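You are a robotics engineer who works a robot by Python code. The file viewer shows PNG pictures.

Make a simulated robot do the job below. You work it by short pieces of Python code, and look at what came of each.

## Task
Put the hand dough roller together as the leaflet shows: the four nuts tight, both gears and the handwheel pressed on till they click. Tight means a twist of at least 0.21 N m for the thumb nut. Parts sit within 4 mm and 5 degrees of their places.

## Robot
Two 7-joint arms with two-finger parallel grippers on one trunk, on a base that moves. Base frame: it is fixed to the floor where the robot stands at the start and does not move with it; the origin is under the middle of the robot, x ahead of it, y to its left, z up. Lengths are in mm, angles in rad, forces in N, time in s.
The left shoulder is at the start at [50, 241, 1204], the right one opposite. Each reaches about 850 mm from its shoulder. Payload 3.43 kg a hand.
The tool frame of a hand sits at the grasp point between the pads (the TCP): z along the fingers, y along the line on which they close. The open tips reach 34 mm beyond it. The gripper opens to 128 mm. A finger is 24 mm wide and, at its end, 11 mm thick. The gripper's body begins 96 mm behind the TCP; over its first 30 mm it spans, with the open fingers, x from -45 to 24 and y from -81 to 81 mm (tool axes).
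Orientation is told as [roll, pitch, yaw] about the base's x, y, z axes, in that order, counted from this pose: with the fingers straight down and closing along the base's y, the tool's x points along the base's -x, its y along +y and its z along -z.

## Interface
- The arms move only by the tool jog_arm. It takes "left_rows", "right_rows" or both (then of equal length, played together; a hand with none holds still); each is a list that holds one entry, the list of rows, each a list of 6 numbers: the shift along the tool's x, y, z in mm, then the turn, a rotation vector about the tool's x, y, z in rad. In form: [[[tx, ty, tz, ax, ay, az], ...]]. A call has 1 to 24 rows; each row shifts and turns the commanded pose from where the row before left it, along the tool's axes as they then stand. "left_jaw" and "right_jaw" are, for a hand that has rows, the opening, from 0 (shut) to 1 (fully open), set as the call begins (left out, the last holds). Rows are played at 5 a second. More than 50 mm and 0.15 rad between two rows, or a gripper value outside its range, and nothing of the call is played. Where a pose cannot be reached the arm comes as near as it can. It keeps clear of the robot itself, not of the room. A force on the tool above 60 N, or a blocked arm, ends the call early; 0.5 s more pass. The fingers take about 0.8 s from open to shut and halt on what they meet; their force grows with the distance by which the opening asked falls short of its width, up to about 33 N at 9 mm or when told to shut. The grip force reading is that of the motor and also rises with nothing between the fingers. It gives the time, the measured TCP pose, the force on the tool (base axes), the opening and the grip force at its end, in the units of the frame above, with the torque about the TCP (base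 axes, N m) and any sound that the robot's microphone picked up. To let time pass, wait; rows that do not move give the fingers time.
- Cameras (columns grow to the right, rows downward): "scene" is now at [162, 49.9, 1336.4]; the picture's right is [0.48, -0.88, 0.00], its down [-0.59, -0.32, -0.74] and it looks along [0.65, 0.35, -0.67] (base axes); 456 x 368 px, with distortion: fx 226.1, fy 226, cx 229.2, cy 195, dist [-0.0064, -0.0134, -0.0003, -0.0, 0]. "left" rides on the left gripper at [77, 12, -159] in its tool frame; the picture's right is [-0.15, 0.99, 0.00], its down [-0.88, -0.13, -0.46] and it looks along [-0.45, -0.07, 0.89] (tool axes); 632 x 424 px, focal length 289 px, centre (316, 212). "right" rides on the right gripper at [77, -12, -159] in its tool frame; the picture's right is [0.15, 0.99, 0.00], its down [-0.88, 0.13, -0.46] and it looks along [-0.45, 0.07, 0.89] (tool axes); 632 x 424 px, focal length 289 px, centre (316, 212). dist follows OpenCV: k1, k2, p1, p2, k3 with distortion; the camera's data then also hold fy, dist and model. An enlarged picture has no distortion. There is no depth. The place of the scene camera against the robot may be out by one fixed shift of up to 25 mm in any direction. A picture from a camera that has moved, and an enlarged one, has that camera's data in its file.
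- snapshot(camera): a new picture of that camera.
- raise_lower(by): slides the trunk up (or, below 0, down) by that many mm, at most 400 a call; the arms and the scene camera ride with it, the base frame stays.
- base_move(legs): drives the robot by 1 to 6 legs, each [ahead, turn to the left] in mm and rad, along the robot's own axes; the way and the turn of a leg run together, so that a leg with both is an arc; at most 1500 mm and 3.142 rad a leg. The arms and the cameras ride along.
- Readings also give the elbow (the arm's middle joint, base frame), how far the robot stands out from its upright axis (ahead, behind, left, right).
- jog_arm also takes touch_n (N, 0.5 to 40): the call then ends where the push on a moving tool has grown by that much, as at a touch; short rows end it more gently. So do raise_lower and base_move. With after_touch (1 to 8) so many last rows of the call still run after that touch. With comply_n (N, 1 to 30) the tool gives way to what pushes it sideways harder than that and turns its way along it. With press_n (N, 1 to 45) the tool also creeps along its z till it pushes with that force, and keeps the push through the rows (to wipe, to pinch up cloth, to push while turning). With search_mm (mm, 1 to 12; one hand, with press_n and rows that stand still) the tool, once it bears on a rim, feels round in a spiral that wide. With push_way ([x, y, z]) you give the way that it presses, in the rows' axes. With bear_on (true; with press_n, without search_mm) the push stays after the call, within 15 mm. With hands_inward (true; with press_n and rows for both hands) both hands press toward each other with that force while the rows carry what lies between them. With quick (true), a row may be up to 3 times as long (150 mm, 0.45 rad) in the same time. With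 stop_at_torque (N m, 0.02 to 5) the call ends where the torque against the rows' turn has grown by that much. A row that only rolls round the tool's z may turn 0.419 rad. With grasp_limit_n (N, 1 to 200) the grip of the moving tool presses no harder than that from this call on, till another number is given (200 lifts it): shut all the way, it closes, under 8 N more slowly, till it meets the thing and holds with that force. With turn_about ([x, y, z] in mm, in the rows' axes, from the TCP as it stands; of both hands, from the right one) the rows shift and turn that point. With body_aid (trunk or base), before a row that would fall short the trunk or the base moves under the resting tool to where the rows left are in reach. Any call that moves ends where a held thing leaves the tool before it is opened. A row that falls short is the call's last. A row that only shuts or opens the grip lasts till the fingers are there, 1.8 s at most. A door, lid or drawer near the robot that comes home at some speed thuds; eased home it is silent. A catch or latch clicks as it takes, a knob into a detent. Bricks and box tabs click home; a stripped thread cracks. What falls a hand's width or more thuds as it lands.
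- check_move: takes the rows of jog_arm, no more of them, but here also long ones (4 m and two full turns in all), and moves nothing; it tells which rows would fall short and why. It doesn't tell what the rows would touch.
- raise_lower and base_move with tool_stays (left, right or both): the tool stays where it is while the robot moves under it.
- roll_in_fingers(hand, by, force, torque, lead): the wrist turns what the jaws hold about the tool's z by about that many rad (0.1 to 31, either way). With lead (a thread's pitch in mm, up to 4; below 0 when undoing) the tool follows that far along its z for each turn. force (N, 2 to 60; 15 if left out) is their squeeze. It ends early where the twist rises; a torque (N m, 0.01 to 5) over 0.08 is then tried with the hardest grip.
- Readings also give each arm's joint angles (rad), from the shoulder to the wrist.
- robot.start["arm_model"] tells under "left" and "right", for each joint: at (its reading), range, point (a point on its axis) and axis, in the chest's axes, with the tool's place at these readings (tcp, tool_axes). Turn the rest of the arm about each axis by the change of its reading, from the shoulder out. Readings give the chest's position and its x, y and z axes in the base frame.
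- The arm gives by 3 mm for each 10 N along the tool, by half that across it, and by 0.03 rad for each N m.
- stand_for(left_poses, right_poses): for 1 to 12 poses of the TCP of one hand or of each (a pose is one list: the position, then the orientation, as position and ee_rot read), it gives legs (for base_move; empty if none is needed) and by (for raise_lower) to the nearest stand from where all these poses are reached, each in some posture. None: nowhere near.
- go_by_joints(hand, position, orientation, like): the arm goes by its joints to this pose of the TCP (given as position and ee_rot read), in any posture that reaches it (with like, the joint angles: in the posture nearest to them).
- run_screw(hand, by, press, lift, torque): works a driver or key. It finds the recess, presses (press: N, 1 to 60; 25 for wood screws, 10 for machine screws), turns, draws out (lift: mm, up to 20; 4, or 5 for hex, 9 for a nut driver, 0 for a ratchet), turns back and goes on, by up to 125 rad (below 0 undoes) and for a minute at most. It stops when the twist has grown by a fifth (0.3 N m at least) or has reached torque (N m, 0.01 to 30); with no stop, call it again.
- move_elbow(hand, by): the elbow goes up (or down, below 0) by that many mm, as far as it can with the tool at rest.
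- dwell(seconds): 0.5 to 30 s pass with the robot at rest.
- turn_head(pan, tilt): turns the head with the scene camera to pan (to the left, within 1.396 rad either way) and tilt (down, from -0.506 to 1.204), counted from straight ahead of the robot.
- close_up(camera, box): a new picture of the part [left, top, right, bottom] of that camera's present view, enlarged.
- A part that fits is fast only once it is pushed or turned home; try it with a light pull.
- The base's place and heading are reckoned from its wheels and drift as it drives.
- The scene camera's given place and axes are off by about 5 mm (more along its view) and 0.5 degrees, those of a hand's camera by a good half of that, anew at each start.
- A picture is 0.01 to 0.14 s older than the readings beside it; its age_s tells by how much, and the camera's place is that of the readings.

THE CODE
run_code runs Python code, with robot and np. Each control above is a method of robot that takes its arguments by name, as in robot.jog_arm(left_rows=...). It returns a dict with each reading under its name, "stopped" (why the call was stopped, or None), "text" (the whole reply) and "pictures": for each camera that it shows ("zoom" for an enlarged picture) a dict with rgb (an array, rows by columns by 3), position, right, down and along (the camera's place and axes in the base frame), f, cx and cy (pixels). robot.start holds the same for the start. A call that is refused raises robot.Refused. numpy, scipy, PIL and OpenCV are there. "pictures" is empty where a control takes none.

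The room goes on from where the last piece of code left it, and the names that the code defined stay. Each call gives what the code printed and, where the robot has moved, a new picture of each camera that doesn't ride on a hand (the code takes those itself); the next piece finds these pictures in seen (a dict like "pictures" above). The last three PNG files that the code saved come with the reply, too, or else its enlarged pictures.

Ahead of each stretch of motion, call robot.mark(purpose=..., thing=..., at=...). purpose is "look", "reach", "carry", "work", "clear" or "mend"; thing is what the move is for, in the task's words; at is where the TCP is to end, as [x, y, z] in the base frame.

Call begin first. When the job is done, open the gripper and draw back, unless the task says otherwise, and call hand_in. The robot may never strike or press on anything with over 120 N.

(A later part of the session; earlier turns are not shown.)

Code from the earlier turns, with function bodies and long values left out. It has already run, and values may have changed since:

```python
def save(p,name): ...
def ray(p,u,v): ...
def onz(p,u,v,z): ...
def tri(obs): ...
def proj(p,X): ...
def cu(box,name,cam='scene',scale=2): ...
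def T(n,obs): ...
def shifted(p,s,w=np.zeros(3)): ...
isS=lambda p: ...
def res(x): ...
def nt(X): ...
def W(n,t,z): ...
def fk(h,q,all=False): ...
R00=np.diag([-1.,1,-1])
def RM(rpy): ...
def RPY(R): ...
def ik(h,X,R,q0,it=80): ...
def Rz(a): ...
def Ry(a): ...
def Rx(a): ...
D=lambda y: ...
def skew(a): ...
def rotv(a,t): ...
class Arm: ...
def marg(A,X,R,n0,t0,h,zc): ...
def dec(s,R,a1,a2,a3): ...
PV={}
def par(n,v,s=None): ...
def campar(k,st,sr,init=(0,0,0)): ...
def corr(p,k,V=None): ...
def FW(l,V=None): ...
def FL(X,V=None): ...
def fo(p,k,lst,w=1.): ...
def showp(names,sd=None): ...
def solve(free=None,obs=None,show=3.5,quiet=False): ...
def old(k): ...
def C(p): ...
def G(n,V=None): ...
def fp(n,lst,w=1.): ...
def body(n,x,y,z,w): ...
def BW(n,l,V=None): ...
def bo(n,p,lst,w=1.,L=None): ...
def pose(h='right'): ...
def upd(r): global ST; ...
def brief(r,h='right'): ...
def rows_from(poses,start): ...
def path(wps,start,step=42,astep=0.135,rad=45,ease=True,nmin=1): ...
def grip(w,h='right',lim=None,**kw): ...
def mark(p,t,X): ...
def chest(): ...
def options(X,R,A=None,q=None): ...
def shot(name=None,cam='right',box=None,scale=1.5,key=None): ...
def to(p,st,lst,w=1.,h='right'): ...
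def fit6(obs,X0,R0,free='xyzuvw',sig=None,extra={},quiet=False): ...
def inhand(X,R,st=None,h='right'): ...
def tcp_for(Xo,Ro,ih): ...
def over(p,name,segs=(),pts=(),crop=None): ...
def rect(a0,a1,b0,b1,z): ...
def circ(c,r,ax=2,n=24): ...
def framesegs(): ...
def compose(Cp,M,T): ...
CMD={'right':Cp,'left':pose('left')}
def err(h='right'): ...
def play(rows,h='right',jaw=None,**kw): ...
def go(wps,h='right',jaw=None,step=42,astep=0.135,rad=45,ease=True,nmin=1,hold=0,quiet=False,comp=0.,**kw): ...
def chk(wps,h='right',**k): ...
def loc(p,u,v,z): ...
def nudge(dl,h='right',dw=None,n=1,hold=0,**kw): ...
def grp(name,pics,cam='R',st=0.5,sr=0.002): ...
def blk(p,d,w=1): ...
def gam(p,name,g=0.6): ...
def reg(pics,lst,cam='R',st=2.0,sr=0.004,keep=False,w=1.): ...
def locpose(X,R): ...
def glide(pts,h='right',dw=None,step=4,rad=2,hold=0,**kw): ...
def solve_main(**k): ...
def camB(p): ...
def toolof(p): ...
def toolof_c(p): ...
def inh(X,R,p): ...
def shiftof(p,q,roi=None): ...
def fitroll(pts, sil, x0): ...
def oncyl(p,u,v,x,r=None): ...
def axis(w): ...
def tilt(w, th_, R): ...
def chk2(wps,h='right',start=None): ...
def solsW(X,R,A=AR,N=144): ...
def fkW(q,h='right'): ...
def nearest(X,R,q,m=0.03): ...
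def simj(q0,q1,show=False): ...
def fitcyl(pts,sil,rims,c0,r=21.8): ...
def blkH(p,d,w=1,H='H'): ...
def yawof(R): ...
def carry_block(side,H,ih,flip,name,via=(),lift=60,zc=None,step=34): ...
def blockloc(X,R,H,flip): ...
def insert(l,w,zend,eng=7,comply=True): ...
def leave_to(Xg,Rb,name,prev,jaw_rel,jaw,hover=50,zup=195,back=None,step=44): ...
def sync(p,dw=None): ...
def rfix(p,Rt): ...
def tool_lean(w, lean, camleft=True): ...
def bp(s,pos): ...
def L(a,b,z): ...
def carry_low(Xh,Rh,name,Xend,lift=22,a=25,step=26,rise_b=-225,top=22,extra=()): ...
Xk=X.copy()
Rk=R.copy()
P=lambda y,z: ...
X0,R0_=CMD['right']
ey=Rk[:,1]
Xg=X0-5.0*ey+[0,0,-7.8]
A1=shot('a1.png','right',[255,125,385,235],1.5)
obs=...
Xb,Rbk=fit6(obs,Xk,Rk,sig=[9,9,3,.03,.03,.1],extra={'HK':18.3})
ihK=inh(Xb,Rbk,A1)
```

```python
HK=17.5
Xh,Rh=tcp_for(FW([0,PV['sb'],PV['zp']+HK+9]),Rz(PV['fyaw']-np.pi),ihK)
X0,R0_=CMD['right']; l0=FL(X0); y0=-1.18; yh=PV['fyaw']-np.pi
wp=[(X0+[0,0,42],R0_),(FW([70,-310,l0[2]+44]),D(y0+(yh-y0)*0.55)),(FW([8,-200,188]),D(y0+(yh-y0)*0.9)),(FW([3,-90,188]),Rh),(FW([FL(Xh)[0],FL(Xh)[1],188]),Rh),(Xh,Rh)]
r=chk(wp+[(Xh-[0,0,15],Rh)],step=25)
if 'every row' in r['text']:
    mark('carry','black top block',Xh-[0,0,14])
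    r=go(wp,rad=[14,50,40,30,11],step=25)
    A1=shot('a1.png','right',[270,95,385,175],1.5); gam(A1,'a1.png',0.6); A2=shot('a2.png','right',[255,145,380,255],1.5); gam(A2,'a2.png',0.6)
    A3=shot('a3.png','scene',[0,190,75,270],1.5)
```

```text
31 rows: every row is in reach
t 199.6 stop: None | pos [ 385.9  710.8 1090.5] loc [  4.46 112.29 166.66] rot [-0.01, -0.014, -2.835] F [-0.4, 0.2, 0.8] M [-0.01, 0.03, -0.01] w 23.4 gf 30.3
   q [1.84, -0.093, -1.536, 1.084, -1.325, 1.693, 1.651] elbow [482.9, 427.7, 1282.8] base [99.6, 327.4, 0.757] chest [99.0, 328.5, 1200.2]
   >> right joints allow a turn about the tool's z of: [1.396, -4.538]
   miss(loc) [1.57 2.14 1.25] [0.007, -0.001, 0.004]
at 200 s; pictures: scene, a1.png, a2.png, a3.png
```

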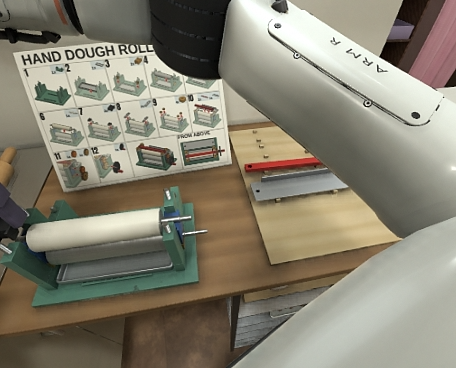

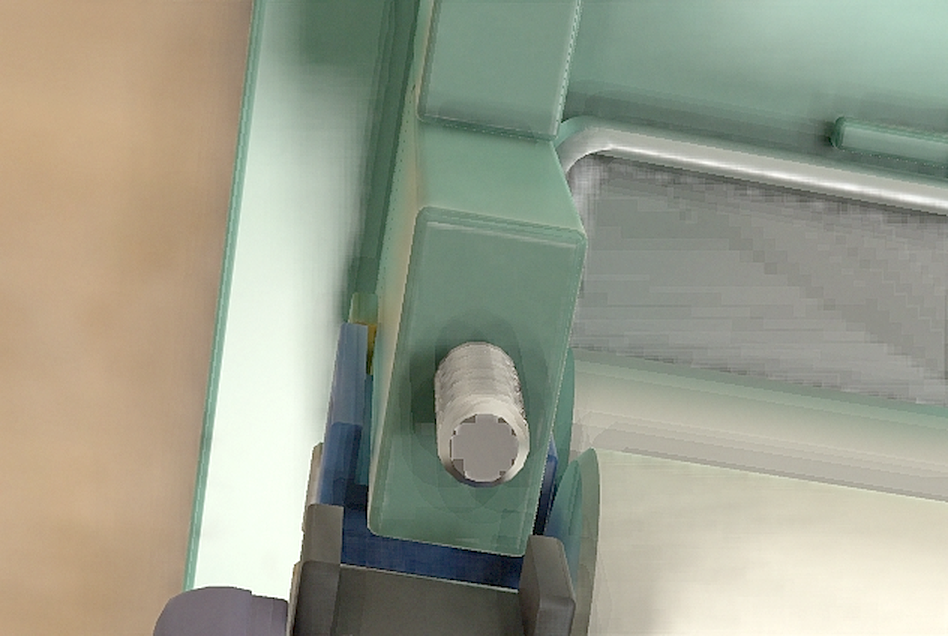

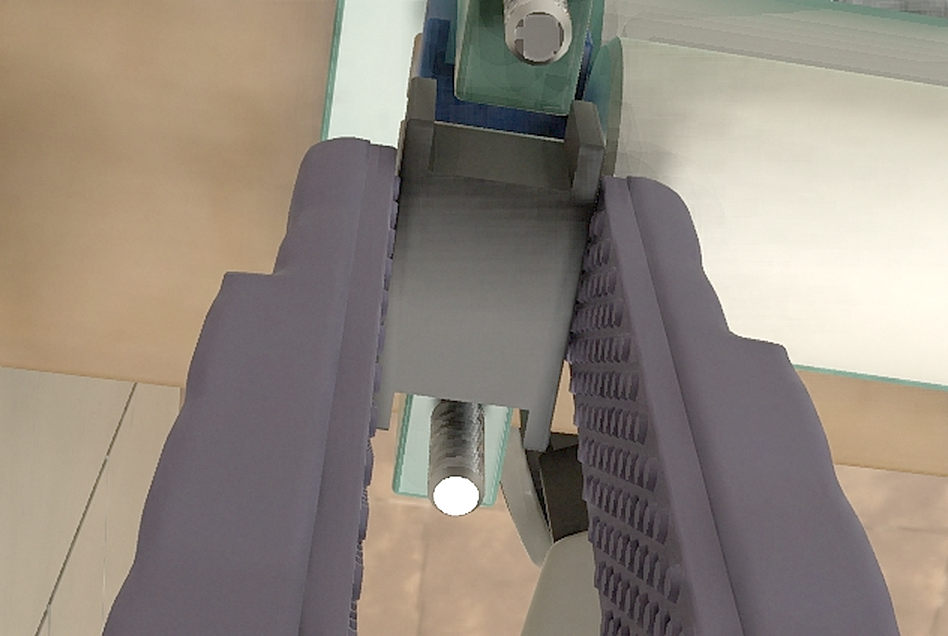

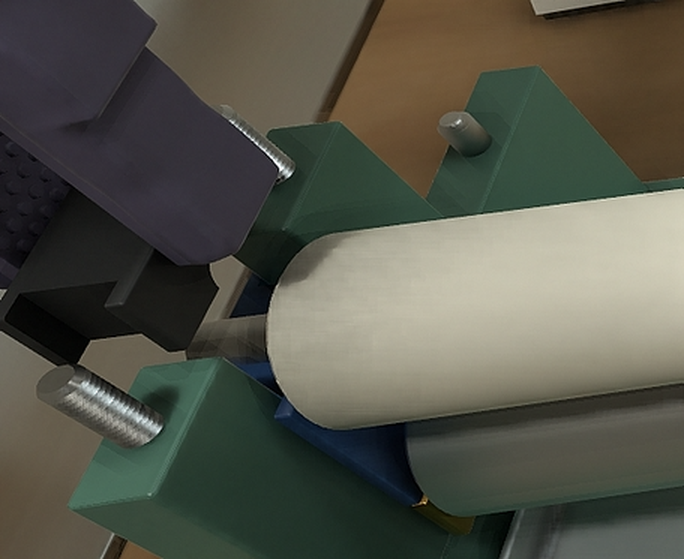

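```python
reg([A1,A2],[(A1,'a2,LO,zp',419,208),(A1,'a2,LI,zp',587,232),(A1,'a1,LO,zp',367,533),(A1,'a1,LI,zp',526,557),(A1,'sa,sb,zs',483,446),(A2,'-sa,sb,zs',456,495),(A2,'-a2,LO,zp',393,493),(A2,'-a2,LI,zp',497,506),(A1,'a2,LO,zr',417,118),(A1,'a2,LI,zr',556,140)])
Xt,Rt=toolof_c(A2); print('tool',FL(Xt))
PV['HK']=16.7
obs=blkH(A2,dict(FRo=(406,121),FRi=(434,123),FLi=(577,144),FLo=(606,147),cFR=(429,168),cFL=(572,190),BRi=(389,429),BLi=(522,448),BLo=(547,450),cBR=(393,392),cBL=(528,410),FRd=(411,78),FLd=(596,103)),H='HK')
Xb,Rbk=fit6(obs,Xt+Rt@ihK[0],Rt@ihK[1],sig=[3,3,2,.03,.03,.1])
inh(Xb,Rbk,A2); l,w=blockloc(Xb,Rbk,16.7,True)
print(err('right'))
```

```text
rms 1.62
  off  a1,LO,zp (367, 533) [ 3.   -2.23]
h33 cam shift loc [ 2.46  0.24 -1.97] rot [-0.0069, -0.0052, -0.0008]
tool [  3.28 111.8  165.58]
fit rms 0.96 d [-0.27 -0.04  0.48] [0.001, -0.006, 0.002] {} sd [0.168, 0.054, 0.409, 0.006, 0.005, 0.002]
in hand [-2.21  0.21 26.8 ] [-0.005, 0.009, 0.005]
bottom loc [  0.34 112.01 122.13] rot [0.007, 0.011, 0.004]
(array([0.88, 2.51, 1.25]), array([0.01, 0.  , 0.  ]))
at 200 s; pictures: none, as the robot has not moved
```

```python
r=glide([(-0.3,-2.0,-4),(-0.3,-2.0,-14.3)],dw=-np.array(w)*0.7,touch_n=3,step=3.2)
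A1=shot('a1.png','right',[270,95,385,175],1.5); gam(A1,'a1.png',0.6); A2=shot('a2.png','right',[255,130,380,240],1.5); gam(A2,'a2.png',0.6)
A3=shot('a3.png','scene',[0,190,75,270],1.5); gam(A3,'a3.png',0.6)
```

```text
t 201.5 stop: stopped in row 5 (right hand): the force on the tool changed by as much as was asked; the commanded pose now lies on the row's line, as far along as the tool got | pos [ 385.6  707.4 1078. ] loc [  3.18 109.12 154.16] rot [-0.005, -0.004, -2.843] F [2.6, 0.1, 0.2] M [0.01, -0.09, 0.01] w 23.4 gf 30.3
   q [1.826, -0.08, -1.552, 1.127, -1.34, 1.672, 1.682] elbow [487.2, 426.6, 1279.1] base [99.6, 327.4, 0.757] chest [99.1, 328.5, 1200.2]
   >> right joints allow a turn about the tool's z of: [1.396, -4.712]
   >> stopped in row 5 (right hand): the force on the tool changed by as much as was asked; the commanded pose now lies on the row's line, as far along as the tool got
   moved(loc) [ -1.28  -3.17 -12.5 ] [-0.005, -0.01, -0.008] F loc [ 2.52 -0.66  0.2 ] M loc [-0.02 -0.09  0.01]
at 202 s; pictures: scene, a1.png, a2.png, a3.png
```

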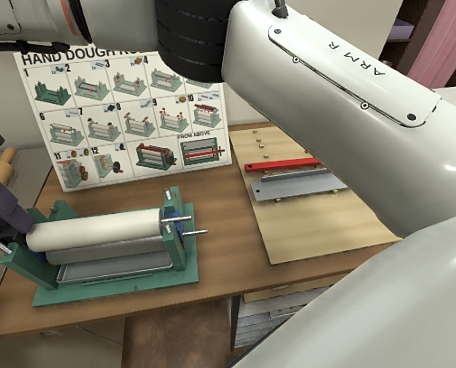

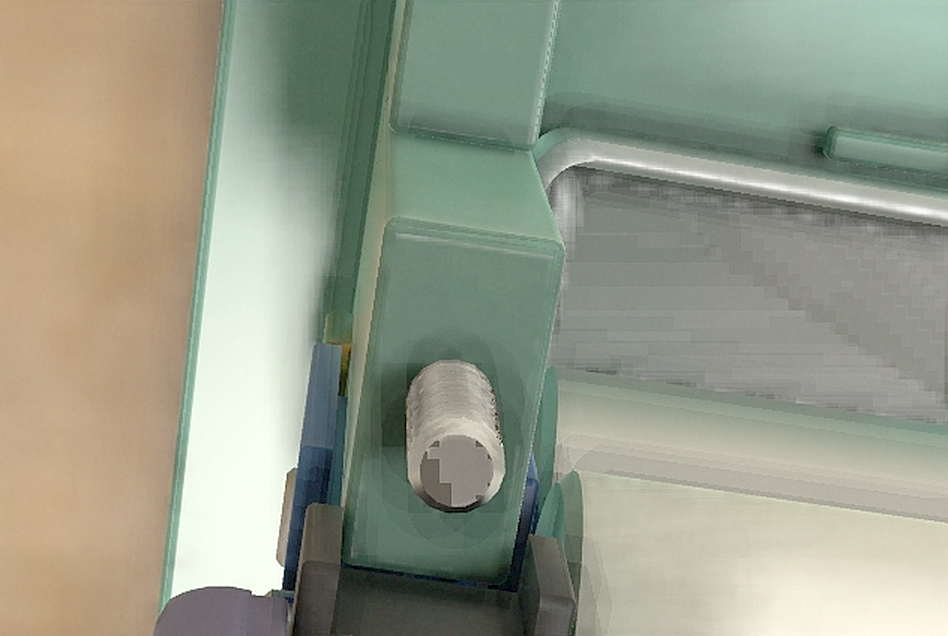

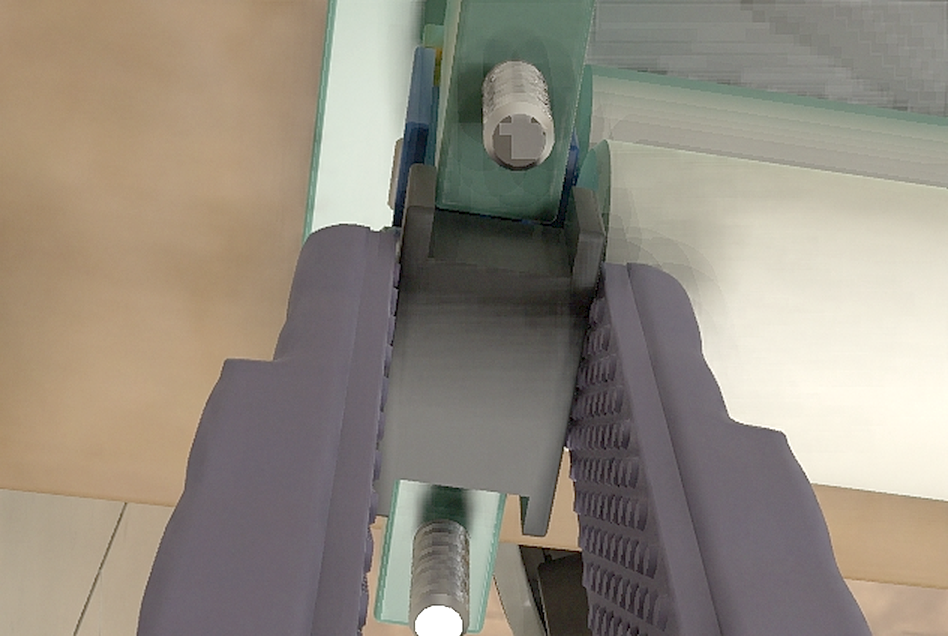

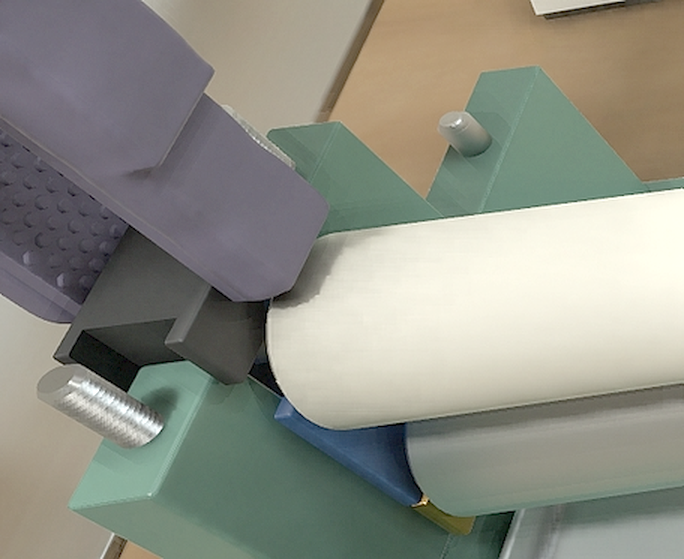

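```python
r=glide([(0.5,0.5,-2.3)],touch_n=5,step=2.3)
print('---')
mark('clear','black top block',pose()[0]); r=grip(31)
A2=shot('a2.png','right',[255,130,380,240],1.5); gam(A2,'a2.png',0.6)
A3=shot('a3.png','scene',[0,190,75,270],1.5); gam(A3,'a3.png',0.6)
```

```text
t 202.3 stop: None | pos [ 385.2  708.4 1074.4] loc [  3.09 110.19 150.56] rot [-0.005, -0.004, -2.841] F [1.3, -0.1, 0.6] M [0.03, -0.06, 0.03] w 23.4 gf 30.2
   q [1.82, -0.079, -1.555, 1.129, -1.342, 1.665, 1.682] elbow [486.8, 424.3, 1277.2] base [99.6, 327.4, 0.757] chest [99.0, 328.7, 1200.1]
   >> right joints allow a turn about the tool's z of: [1.396, -4.712]
   moved(loc) [-0.09  1.07 -3.6 ] [0.0, 0.0, 0.002] F loc [ 1.21 -0.47  0.6 ] M loc [ 0.01 -0.07  0.03]
---
t 203.2 stop: None | pos [ 384.9  708.3 1074.4] loc [  2.77 110.19 150.56] rot [0.002, -0.005, -2.843] F [-0.2, -0.4, 0.5] M [0.01, 0.04, 0.0] w 30.4 gf 0.1
   q [1.819, -0.087, -1.557, 1.117, -1.339, 1.674, 1.677] elbow [485.1, 427.4, 1273.3] base [99.6, 327.4, 0.757] chest [98.9, 328.6, 1200.2]
   >> right joints allow a turn about the tool's z of: [1.396, -4.712]
at 203 s; pictures: scene, a2.png, a3.png
```

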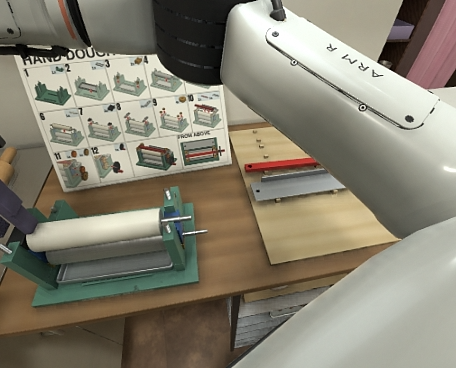

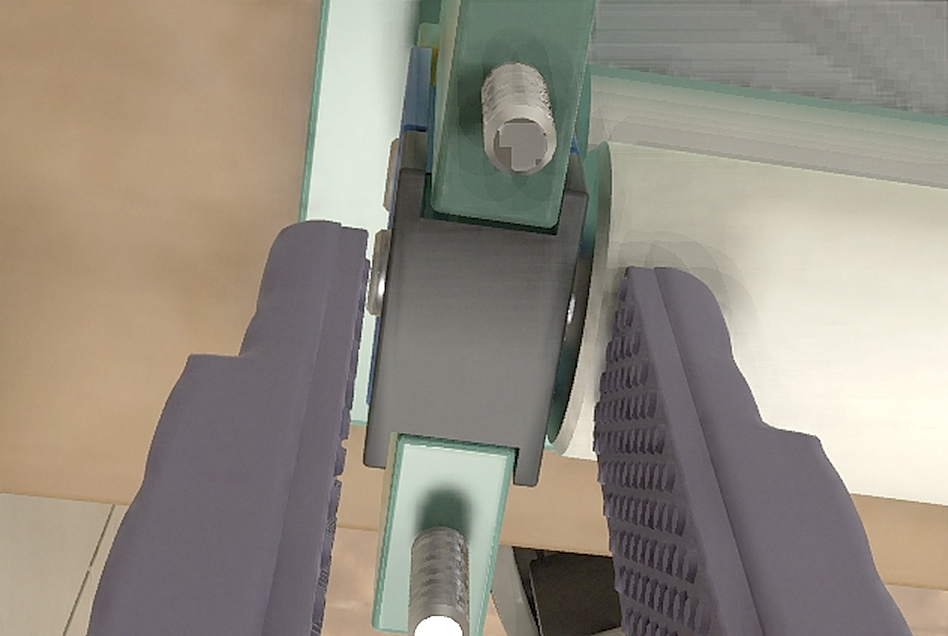

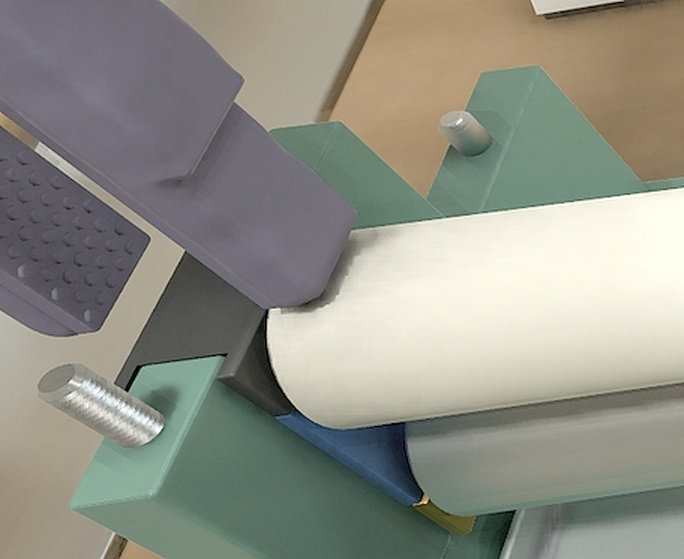

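```python
Xg=np.array([603.4,-62.3,963.]); Rb=D(-2.823)
ok=leave_to(Xg,Rb,'black top block','black top block',None,44,hover=40,zup=185)
print(ok)
A1=shot('a1.png','right',[255,115,385,215],1.5); gam(A1,'a1.png',0.6); A0=shot('a0.png','right',None,1.5)
```

```text
23 rows: every row is in reach
t 208.0 stop: None | pos [ 602.7  -61.1 1006.5] loc [ -13.01 -689.29   82.66] rot [-0.001, -0.002, -2.826] F [-0.4, -0.2, -0.9] M [-0.01, 0.01, -0.02] w 44.5 gf 0.1
   q [1.442, 2.375, -1.4, 1.871, -1.457, 1.623, -0.049] elbow [309.9, -119.9, 1222.9] base [99.6, 327.4, 0.757] chest [99.6, 327.1, 1196.0]
   >> right joints allow a turn about the tool's z of: [2.967, -2.967]
   miss(loc) [-0.32  1.35  3.5 ] [0.001, 0.002, -0.003]
True
at 208 s; pictures: scene, a1.png, a0.png
```

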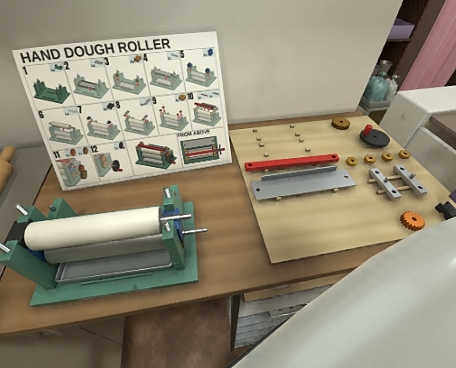

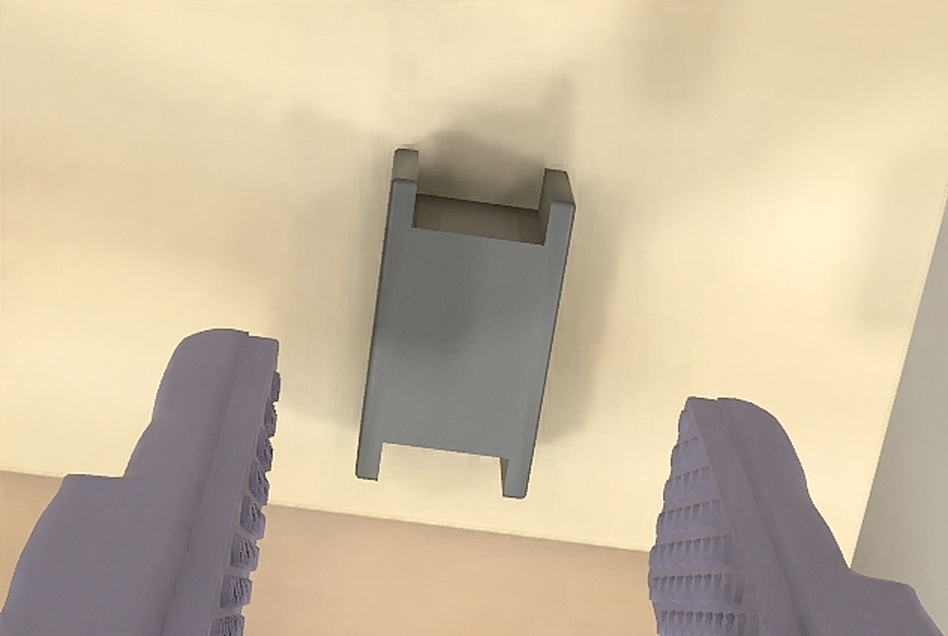

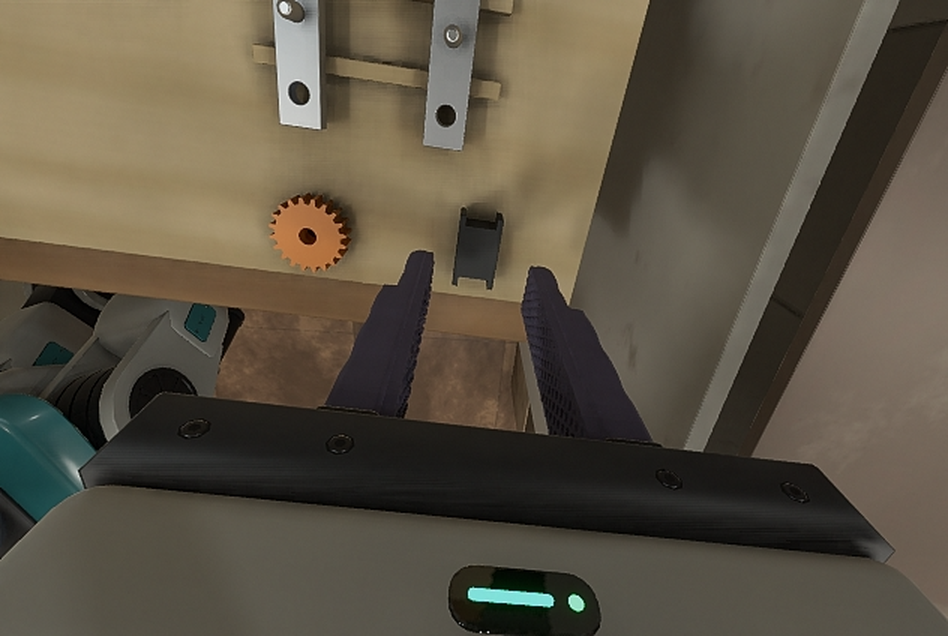

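```python
obs=blkH(A1,dict(FRo=(391,179),FRi=(416,181),FLi=(550,202),FLo=(576,205),cFR=(412,227),cFL=(544,244),BRo=(356,476),BRi=(377,479),BLi=(503,496),BLo=(526,498),cBR=(383,442),cBL=(506,457),FRd=(395,149),FLd=(568,172)),H='HK')
Xk,Rk=fit6(obs,np.array([603.4,-62.3,935]),Rz(-2.823),free='xyzw',sig=[9,9,2,.03,.03,.1])
print(Xk,RPY(Rk@R00)); inh(Xk,Rk,A1); print(toolof_c(A1)[0],pose()[0],CMD['right'][0])
O1=shot('o1.png','right',[165,120,255,190],1.5); O2=shot('o2.png','right',[155,0,345,110],1.5)
```

```text
fit rms 0.95 d [-0.5  -1.82  0.86] [0.0, 0.0, 0.003] {} sd [0.139, 0.049, 0.427, 0.002]
[603.31 -60.42 935.86] [ 0.    0.   -2.82]
in hand [ 1.89 -0.19 72.68] [-0.0, 0.001, -0.005]
[ 601.63  -61.2  1008.55] [ 602.7  -61.1 1006.5] [ 603.4  -62.3 1003. ]
at 208 s; pictures: o1.png, o2.png
```

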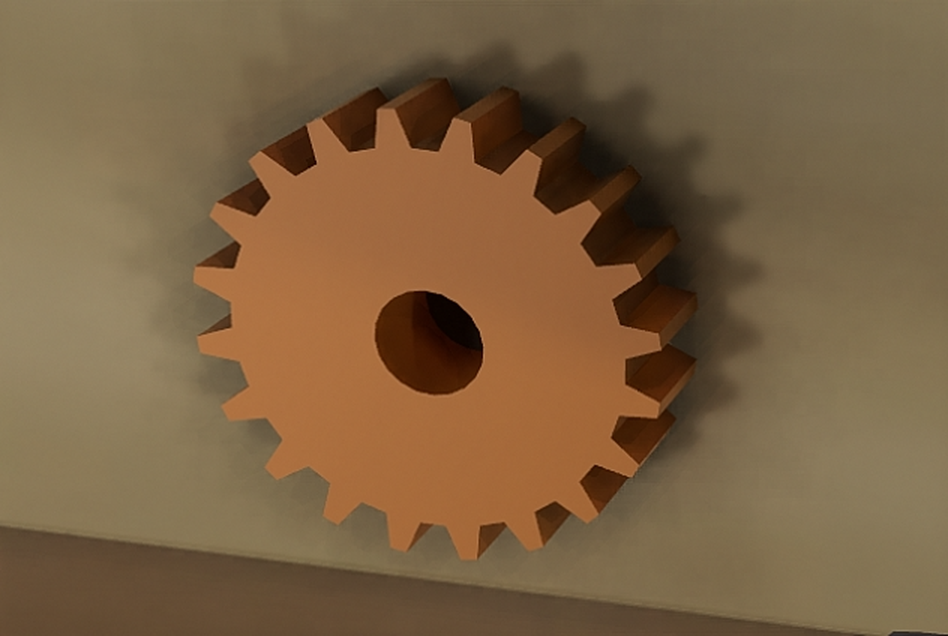

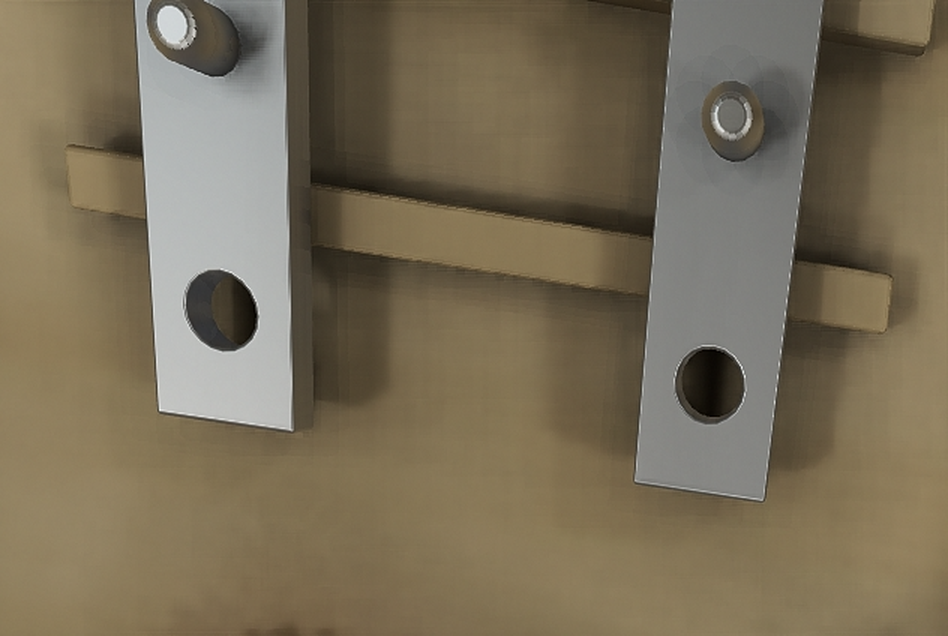

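```python
X0,R0_=CMD['right']; Xg=np.array([603.9,-61.2,962.0]); 
r=go([(Xg,R0_)],jaw=34,step=20)
A1=shot('a1.png','right',[255,125,385,235],1.5); gam(A1,'a1.png',0.55)
inh(Xk,Rk,A1)
```

```text
t 209.1 stop: None | pos [602.1 -64.6 964.9] loc [ -14.61 -692.47   41.06] rot [-0.001, -0.003, -2.826] F [-0.9, -0.8, 0.2] M [0.03, 0.04, -0.01] w 34.6 gf 0.2
   q [1.463, 2.372, -1.564, 1.878, -1.518, 1.485, -0.052] elbow [310.4, -121.0, 1226.5] base [99.6, 327.4, 0.757] chest [100.4, 329.3, 1204.1]
   >> right joints allow a turn about the tool's z of: [2.967, -2.967]
   miss(loc) [-2.71 -2.73  2.9 ] [0.001, 0.003, -0.003]
in hand [ 2.23 -2.63 29.65] [-0.001, 0.004, -0.006]
at 209 s; pictures: scene, a1.png
```

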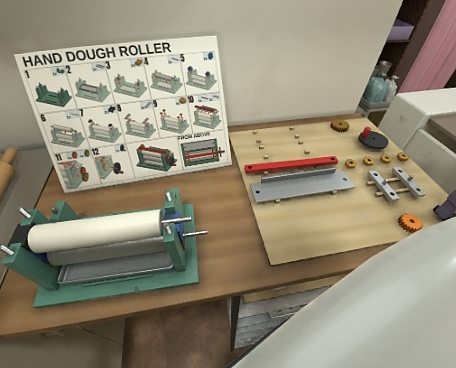

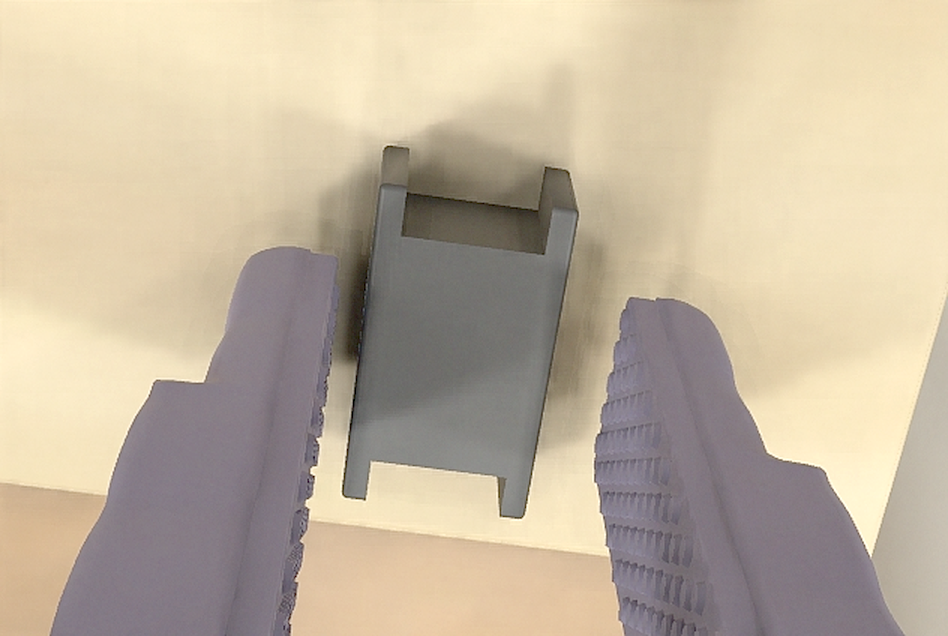

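```python
obs=blkH(A1,dict(FRo=(379,183),FRi=(407,186),FLi=(552,208),FLo=(579,211),cFR=(402,236),cFL=(545,255),BRo=(341,496),BRi=(365,499),BLi=(500,516),BLo=(524,519),cBR=(371,460),cBL=(505,477),FRd=(383,146),FLd=(569,171)),H='HK')
Xk,Rk=fit6(obs,Xk,Rk,free='xyzw',sig=[9,9,4,.03,.03,.1]); d,_=inh(Xk,Rk,A1)
X0,R0_=CMD['right']; dd=R0_@np.array([d[0]*0.8,d[1],d[2]-26.8]); print(dd)
r=go([(X0+dd,R0_)],step=6,ease=False)
r=grip(14.5)
A1=shot('a1.png','right',[255,125,385,235],1.5); gam(A1,'a1.png',0.55)
```

```text
fit rms 0.92 d [-0.6   0.84 -0.09] [0.0, 0.0, -0.003] {} sd [0.13, 0.042, 0.324, 0.002]
in hand [ 2.84 -1.79 29.73] [-0.001, 0.004, -0.003]
[ 1.6   2.42 -2.93]
t 209.6 stop: None | pos [605.4 -61.6 961.1] loc [ -10.58 -690.56   37.26] rot [0.001, -0.002, -2.825] F [0.6, 0.9, 0.2] M [0.02, -0.01, 0.03] w 34.6 gf 0.0
   q [1.463, 2.365, -1.571, 1.88, -1.522, 1.477, -0.045] elbow [311.9, -118.4, 1226.0] base [99.6, 327.4, 0.757] chest [100.6, 329.3, 1204.1]
   >> right joints allow a turn about the tool's z of: [2.967, -2.967]
   miss(loc) [-0.91 -2.66  2.03] [-0.001, 0.002, -0.002]
t 210.4 stop: None | pos [605.3 -61.6 961.1] loc [ -10.67 -690.53   37.26] rot [0.001, -0.002, -2.826] F [-1.0, 0.4, -0.3] M [0.02, -0.02, 0.03] w 23.3 gf 29.7
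   q [1.463, 2.365, -1.571, 1.88, -1.522, 1.477, -0.045] elbow [311.9, -118.4, 1226.0] base [99.6, 327.4, 0.757] chest [100.5, 329.3, 1204.1]
   >> right joints allow a turn about the tool's z of: [2.967, -2.967]
at 210 s; pictures: scene, a1.png
```

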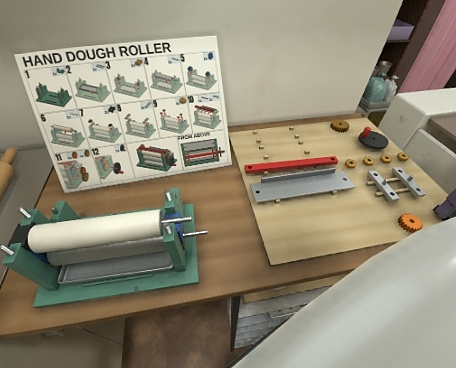

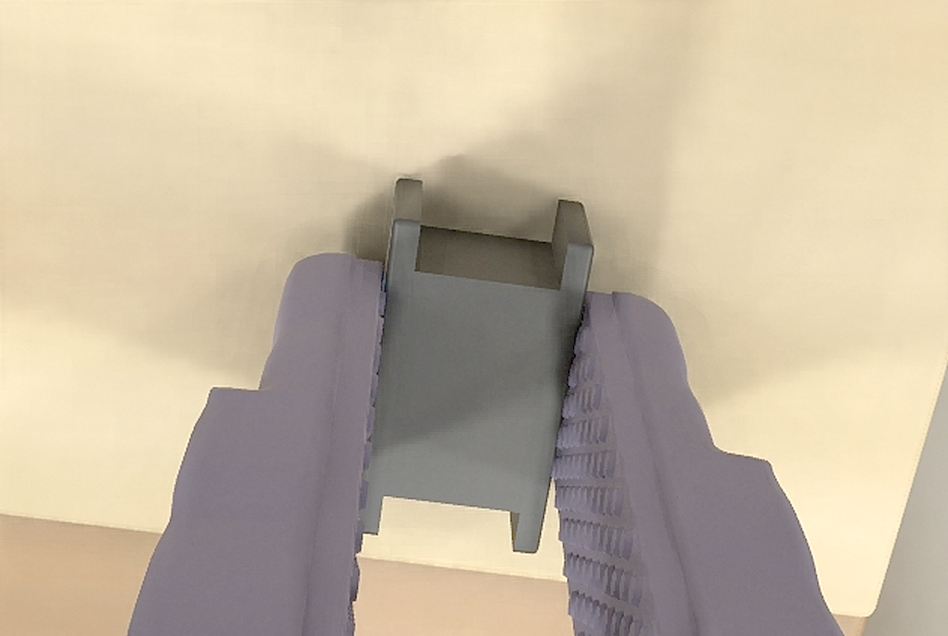

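```python
obs=blkH(A1,dict(FRo=(393,219),FRi=(420,222),FLi=(568,244),FLo=(594,247),cFR=(415,271),cFL=(559,290),BRi=(377,533),BLi=(513,550),BLo=(537,552),cBR=(383,495),cBL=(517,512),FRd=(397,178),FLd=(582,203)),H='HK')
Xb,Rbk=fit6(obs,Xk,Rk,sig=[9,9,4,.02,.02,.1]); ihK=inh(Xb,Rbk,A1)
Xh,Rh=tcp_for(FW([0,-PV['sb'],PV['zp']+HK+9]),Rz(PV['fyaw']-np.pi),ihK)
X0,R0_=CMD['right']; l0=FL(X0)
wp=[(X0+[0,0,32],R0_),(FW([22,-375,l0[2]+34]),Rh),(FW([12,-265,l0[2]+55]),Rh),(FW([FL(Xh)[0],-195,186]),Rh),(FW([FL(Xh)[0],FL(Xh)[1],186]),Rh),(Xh,Rh)]
r=chk(wp+[(Xh-[0,0,15],Rh)],step=26)
if 'every row' in r['text']:
    mark('carry','black top block',Xh-[0,0,14])
    r=go(wp,rad=[14,50,45,35,11],step=26)
    A1=shot('a1.png','right',[270,95,385,175],1.5); gam(A1,'a1.png',0.6); A2=shot('a2.png','right',[255,145,380,255],1.5); gam(A2,'a2.png',0.6)
```

```text
fit rms 0.87 d [ 0.4  -0.58 -0.65] [-0.002, 0.011, -0.0] {} sd [0.148, 0.05, 0.381, 0.006, 0.005, 0.002]
in hand [-0.11  0.24 26.3 ] [0.003, 0.012, -0.002]
28 rows: every row is in reach
t 216.9 stop: None | pos [ 444.   496.7 1089.8] loc [  -2.33 -109.45  165.96] rot [0.003, -0.017, -2.844] F [0.1, -0.4, -0.6] M [-0.02, 0.01, 0.0] w 23.3 gf 29.3
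   q [1.806, 0.616, -1.424, 2.0, -1.257, 1.742, 1.888] elbow [600.0, 244.9, 1268.9] base [99.6, 327.4, 0.757] chest [99.5, 327.1, 1204.7]
   >> right joints allow a turn about the tool's z of: [1.222, -4.887]
   miss(loc) [-2.77  0.2   1.5 ] [-0.0, 0.005, 0.004]
at 217 s; pictures: scene, a1.png, a2.png
```

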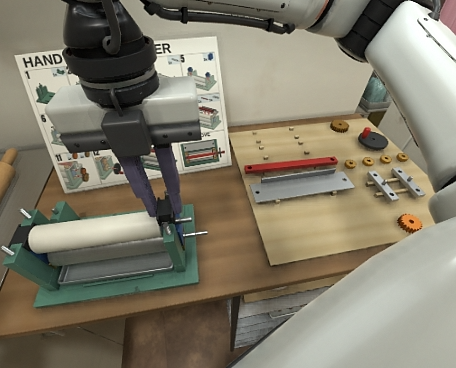

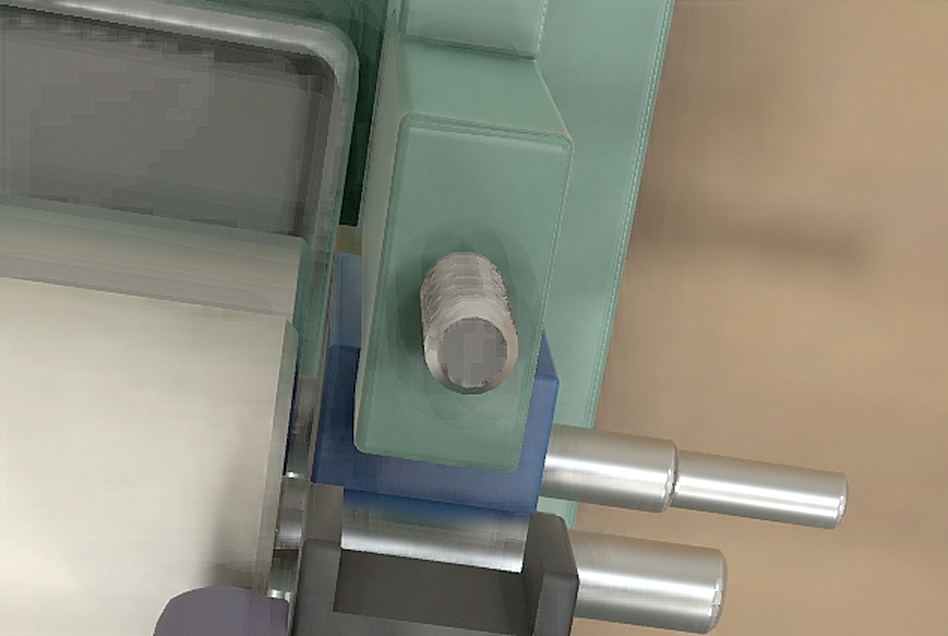

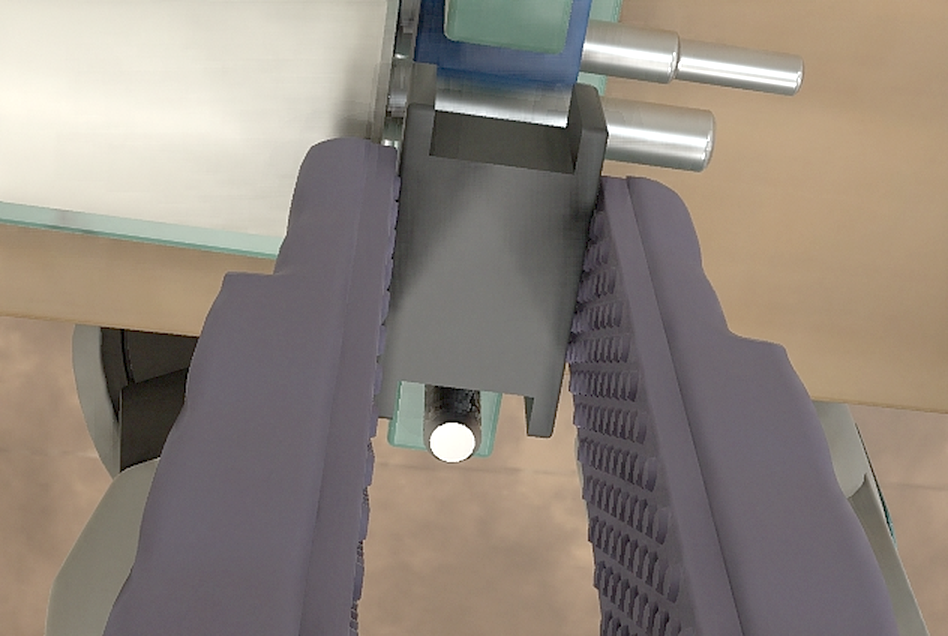

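```python
reg([A1,A2],[(A1,'a2,RI,zp',403,112),(A1,'a2,RO,zp',574,136),(A1,'a1,RI,zp',354,449),(A1,'a1,RO,zp',517,472),(A1,'sa,-sb,zs',472,352),(A2,'-sa,-sb,zs',452,441),(A2,'-a2,RI,zp',387,443),(A2,'-a2,RO,zp',491,457),(A1,'a2,RI,zr',402,36),(A1,'a2,RO,zr',536,60)])
Xt,Rt=toolof_c(A2); print('tool',FL(Xt))
obs=blkH(A2,dict(FRo=(407,104),FRi=(435,108),FLi=(582,128),FLo=(608,132),cFR=(430,155),cFL=(574,174),BRi=(391,418),BLi=(527,435),BLo=(551,437),cBR=(395,380),cBL=(532,397),FRd=(412,62),FLd=(597,86)),H='HK')
Xb,Rbk=fit6(obs,Xt+Rt@ihK[0],Rt@ihK[1],sig=[3,3,2,.03,.03,.1])
inh(Xb,Rbk,A2); l,w=blockloc(Xb,Rbk,16.7,True)
SH1=(A1,A2)
```

```text
rms 1.71
  off  a1,RO,zp (517, 472) [-2.99 -2.26]
h34 cam shift loc [ 1.69 -0.82 -0.38] rot [-0.0079, -0.0033, -0.0018]
tool [  -4.28 -109.67  166.47]
fit rms 0.82 d [-0.21 -0.06  0.58] [-0.0, 0.005, -0.001] {} sd [0.158, 0.054, 0.397, 0.006, 0.005, 0.002]
in hand [ 0.09  0.18 25.72] [0.003, 0.017, -0.001]
bottom loc [  -4.91 -109.84  124.06] rot [0.002, 0.006, 0.003]
at 217 s; pictures: none, as the robot has not moved
```

```python
r=glide([(4.8,-0.15,-4),(4.8,-0.15,-16.3)],dw=-np.array(w)*0.7,touch_n=3.5,step=3.3)
A2=shot('a2.png','right',[255,130,380,240],1.5); gam(A2,'a2.png',0.6)
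A3=shot('a3.png','scene',[135,175,210,255],1.5); gam(A3,'a3.png',0.6)
```

```text
t 218.7 stop: stopped in row 6 (right hand): the force on the tool changed by as much as was asked; the commanded pose now lies on the row's line, as far along as the tool got | pos [ 448.5  496.7 1078.1] loc [   1.97 -110.76  154.26] rot [0.004, -0.013, -2.845] F [-2.5, -1.4, -0.6] M [-0.02, 0.12, -0.01] w 23.3 gf 29.1
   q [1.78, 0.628, -1.443, 2.005, -1.295, 1.724, 1.874] elbow [602.0, 243.1, 1262.7] base [99.6, 327.4, 0.757] chest [99.2, 327.2, 1204.7]
   >> right joints allow a turn about the tool's z of: [1.222, -4.887]
   >> stopped in row 6 (right hand): the force on the tool changed by as much as was asked; the commanded pose now lies on the row's line, as far along as the tool got
   moved(loc) [  4.3   -1.31 -11.7 ] [-0.001, -0.004, -0.001] F loc [-2.8  -0.61 -0.6 ] M loc [ 0.02  0.12 -0.01]
at 219 s; pictures: scene, a2.png, a3.png
```

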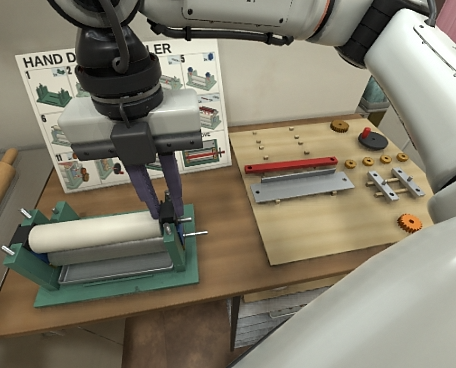

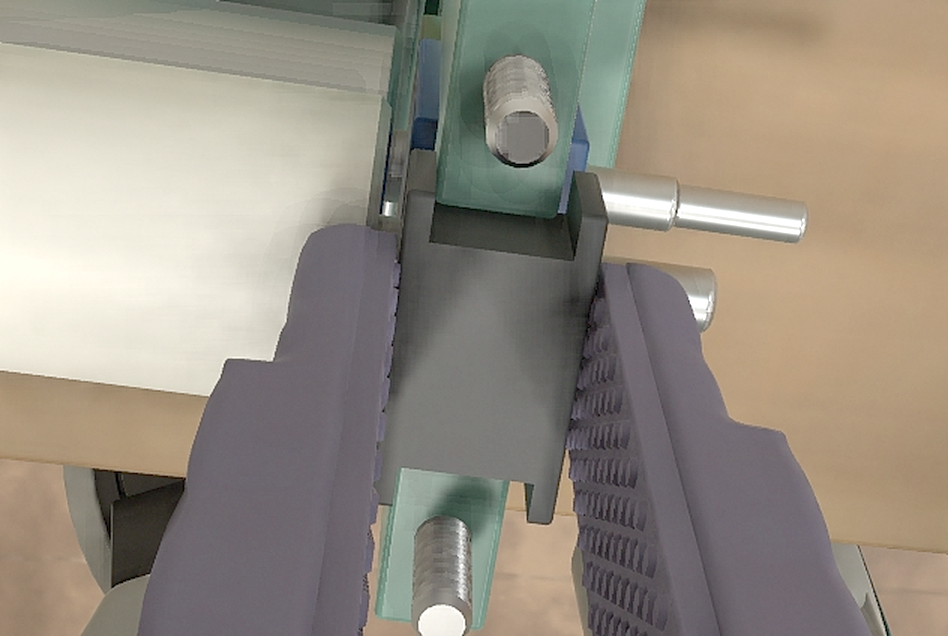

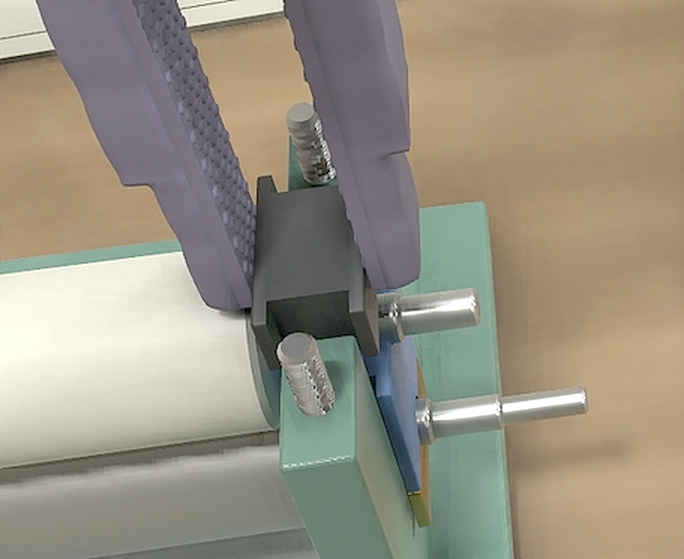

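```python
r=glide([(-0.7,0.5,-3.6)],touch_n=5,step=1.8)
print('---')
if abs(r['right_contact_force'][2])<8:
    mark('clear','black top block',pose()[0]); r=grip(31)
A2=shot('a2.png','right',[255,130,380,240],1.5); gam(A2,'a2.png',0.6)
A3=shot('a3.png','scene',[135,175,210,255],1.5); gam(A3,'a3.png',0.6)
```

```text
t 219.6 stop: None | pos [ 449.   497.8 1073.3] loc [   2.77 -109.86  149.46] rot [0.005, -0.009, -2.847] F [-0.8, 1.0, 0.3] M [-0.03, 0.04, -0.01] w 23.3 gf 29.5
   q [1.775, 0.627, -1.447, 2.011, -1.304, 1.719, 1.88] elbow [602.5, 246.8, 1258.2] base [99.6, 327.4, 0.757] chest [99.5, 327.1, 1204.7]
   >> right joints allow a turn about the tool's z of: [1.222, -4.887]
   moved(loc) [ 0.8   0.91 -4.8 ] [-0.001, -0.004, -0.002] F loc [-0.47  1.19  0.3 ] M loc [-0.02  0.05 -0.01]
---
t 220.6 stop: None | pos [ 449.4  497.8 1073.1] loc [   3.15 -109.97  149.26] rot [0.009, -0.008, -2.846] F [0.2, 0.1, -0.1] M [-0.02, 0.0, 0.02] w 31.5 gf 0.0
   q [1.775, 0.627, -1.447, 2.011, -1.306, 1.721, 1.878] elbow [602.5, 246.8, 1258.2] base [99.6, 327.4, 0.757] chest [99.5, 327.2, 1204.7]
   >> right joints allow a turn about the tool's z of: [1.222, -4.887]
at 221 s; pictures: scene, a2.png, a3.png
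```

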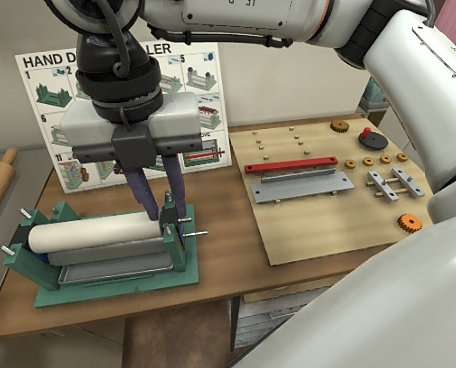

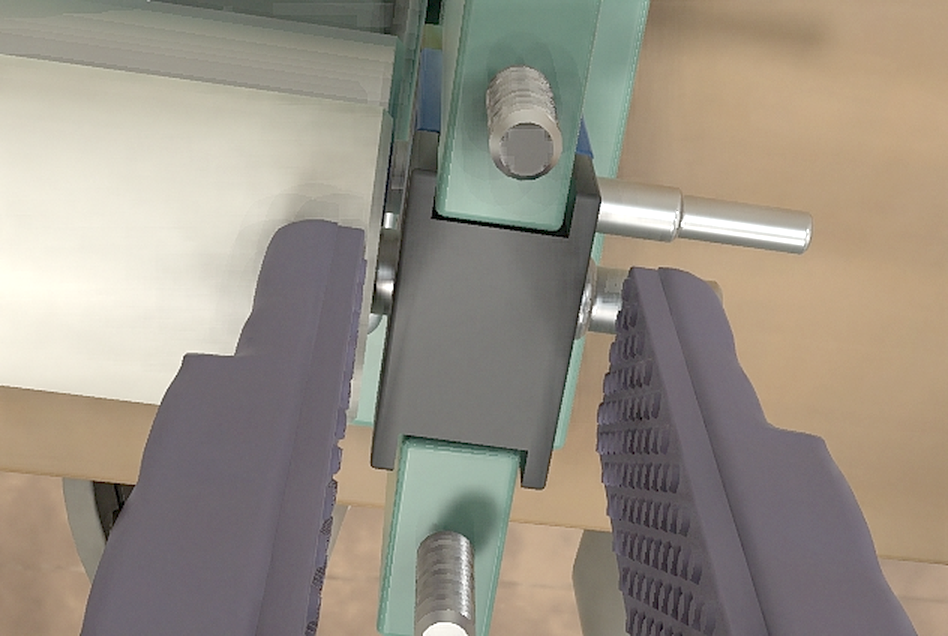

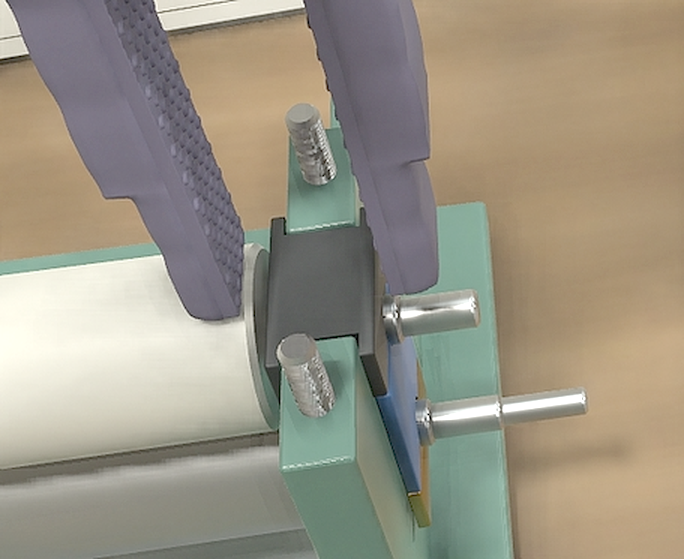

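```python
c=C(O2)
for z in (937.,938.):
    for n,pts in (('cap1',[(159,413),(295,431),(221,310),(138,0),(284,0)]),('cap2',[(634,483),(765,501),(710,384),(672,0),(826,0)])):
        Q=[onz(c,*p,z) for p in pts]
        dirv=((Q[3]-Q[0])/np.linalg.norm(Q[3]-Q[0])+(Q[4]-Q[1])/np.linalg.norm(Q[4]-Q[1]))/2
        print(z,n,'w',np.linalg.norm(Q[0]-Q[1]).round(1),'end-hole',np.linalg.norm((Q[0]+Q[1])/2-Q[2]).round(1),'hole',Q[2],'yaw',np.arctan2(dirv[1],dirv[0]).round(3),'centre',Q[2]+dirv*31.9)
print(onz(c,174,25,952),onz(c,731,118,952),onz(c,731,118,950))
print(np.linalg.norm(onz(c,675,380,937.5)-onz(c,746,388,937.5)),np.linalg.norm(onz(c,702,115,950)-onz(c,760,122,950)))
```

```text
937.0 cap1 w 19.7 end-hole 14.8 hole [637.53  51.23 937.  ] yaw 0.321 centre [667.8  61.3 937. ]
937.0 cap2 w 19.8 end-hole 14.9 hole [659.8  -15.31 937.  ] yaw 0.321 centre [690.07  -5.24 937.  ]
938.0 cap1 w 19.6 end-hole 14.7 hole [637.68  50.91 938.  ] yaw 0.321 centre [667.95  60.98 938.  ]
938.0 cap2 w 19.7 end-hole 14.8 hole [659.86 -15.34 938.  ] yaw 0.321 centre [690.13  -5.27 938.  ]
[667.81  60.4  952.  ] [689.65  -5.39 952.  ] [689.8   -5.23 950.  ]
10.366503991151973 7.451604747080899
at 221 s; pictures: none, as the robot has not moved
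```

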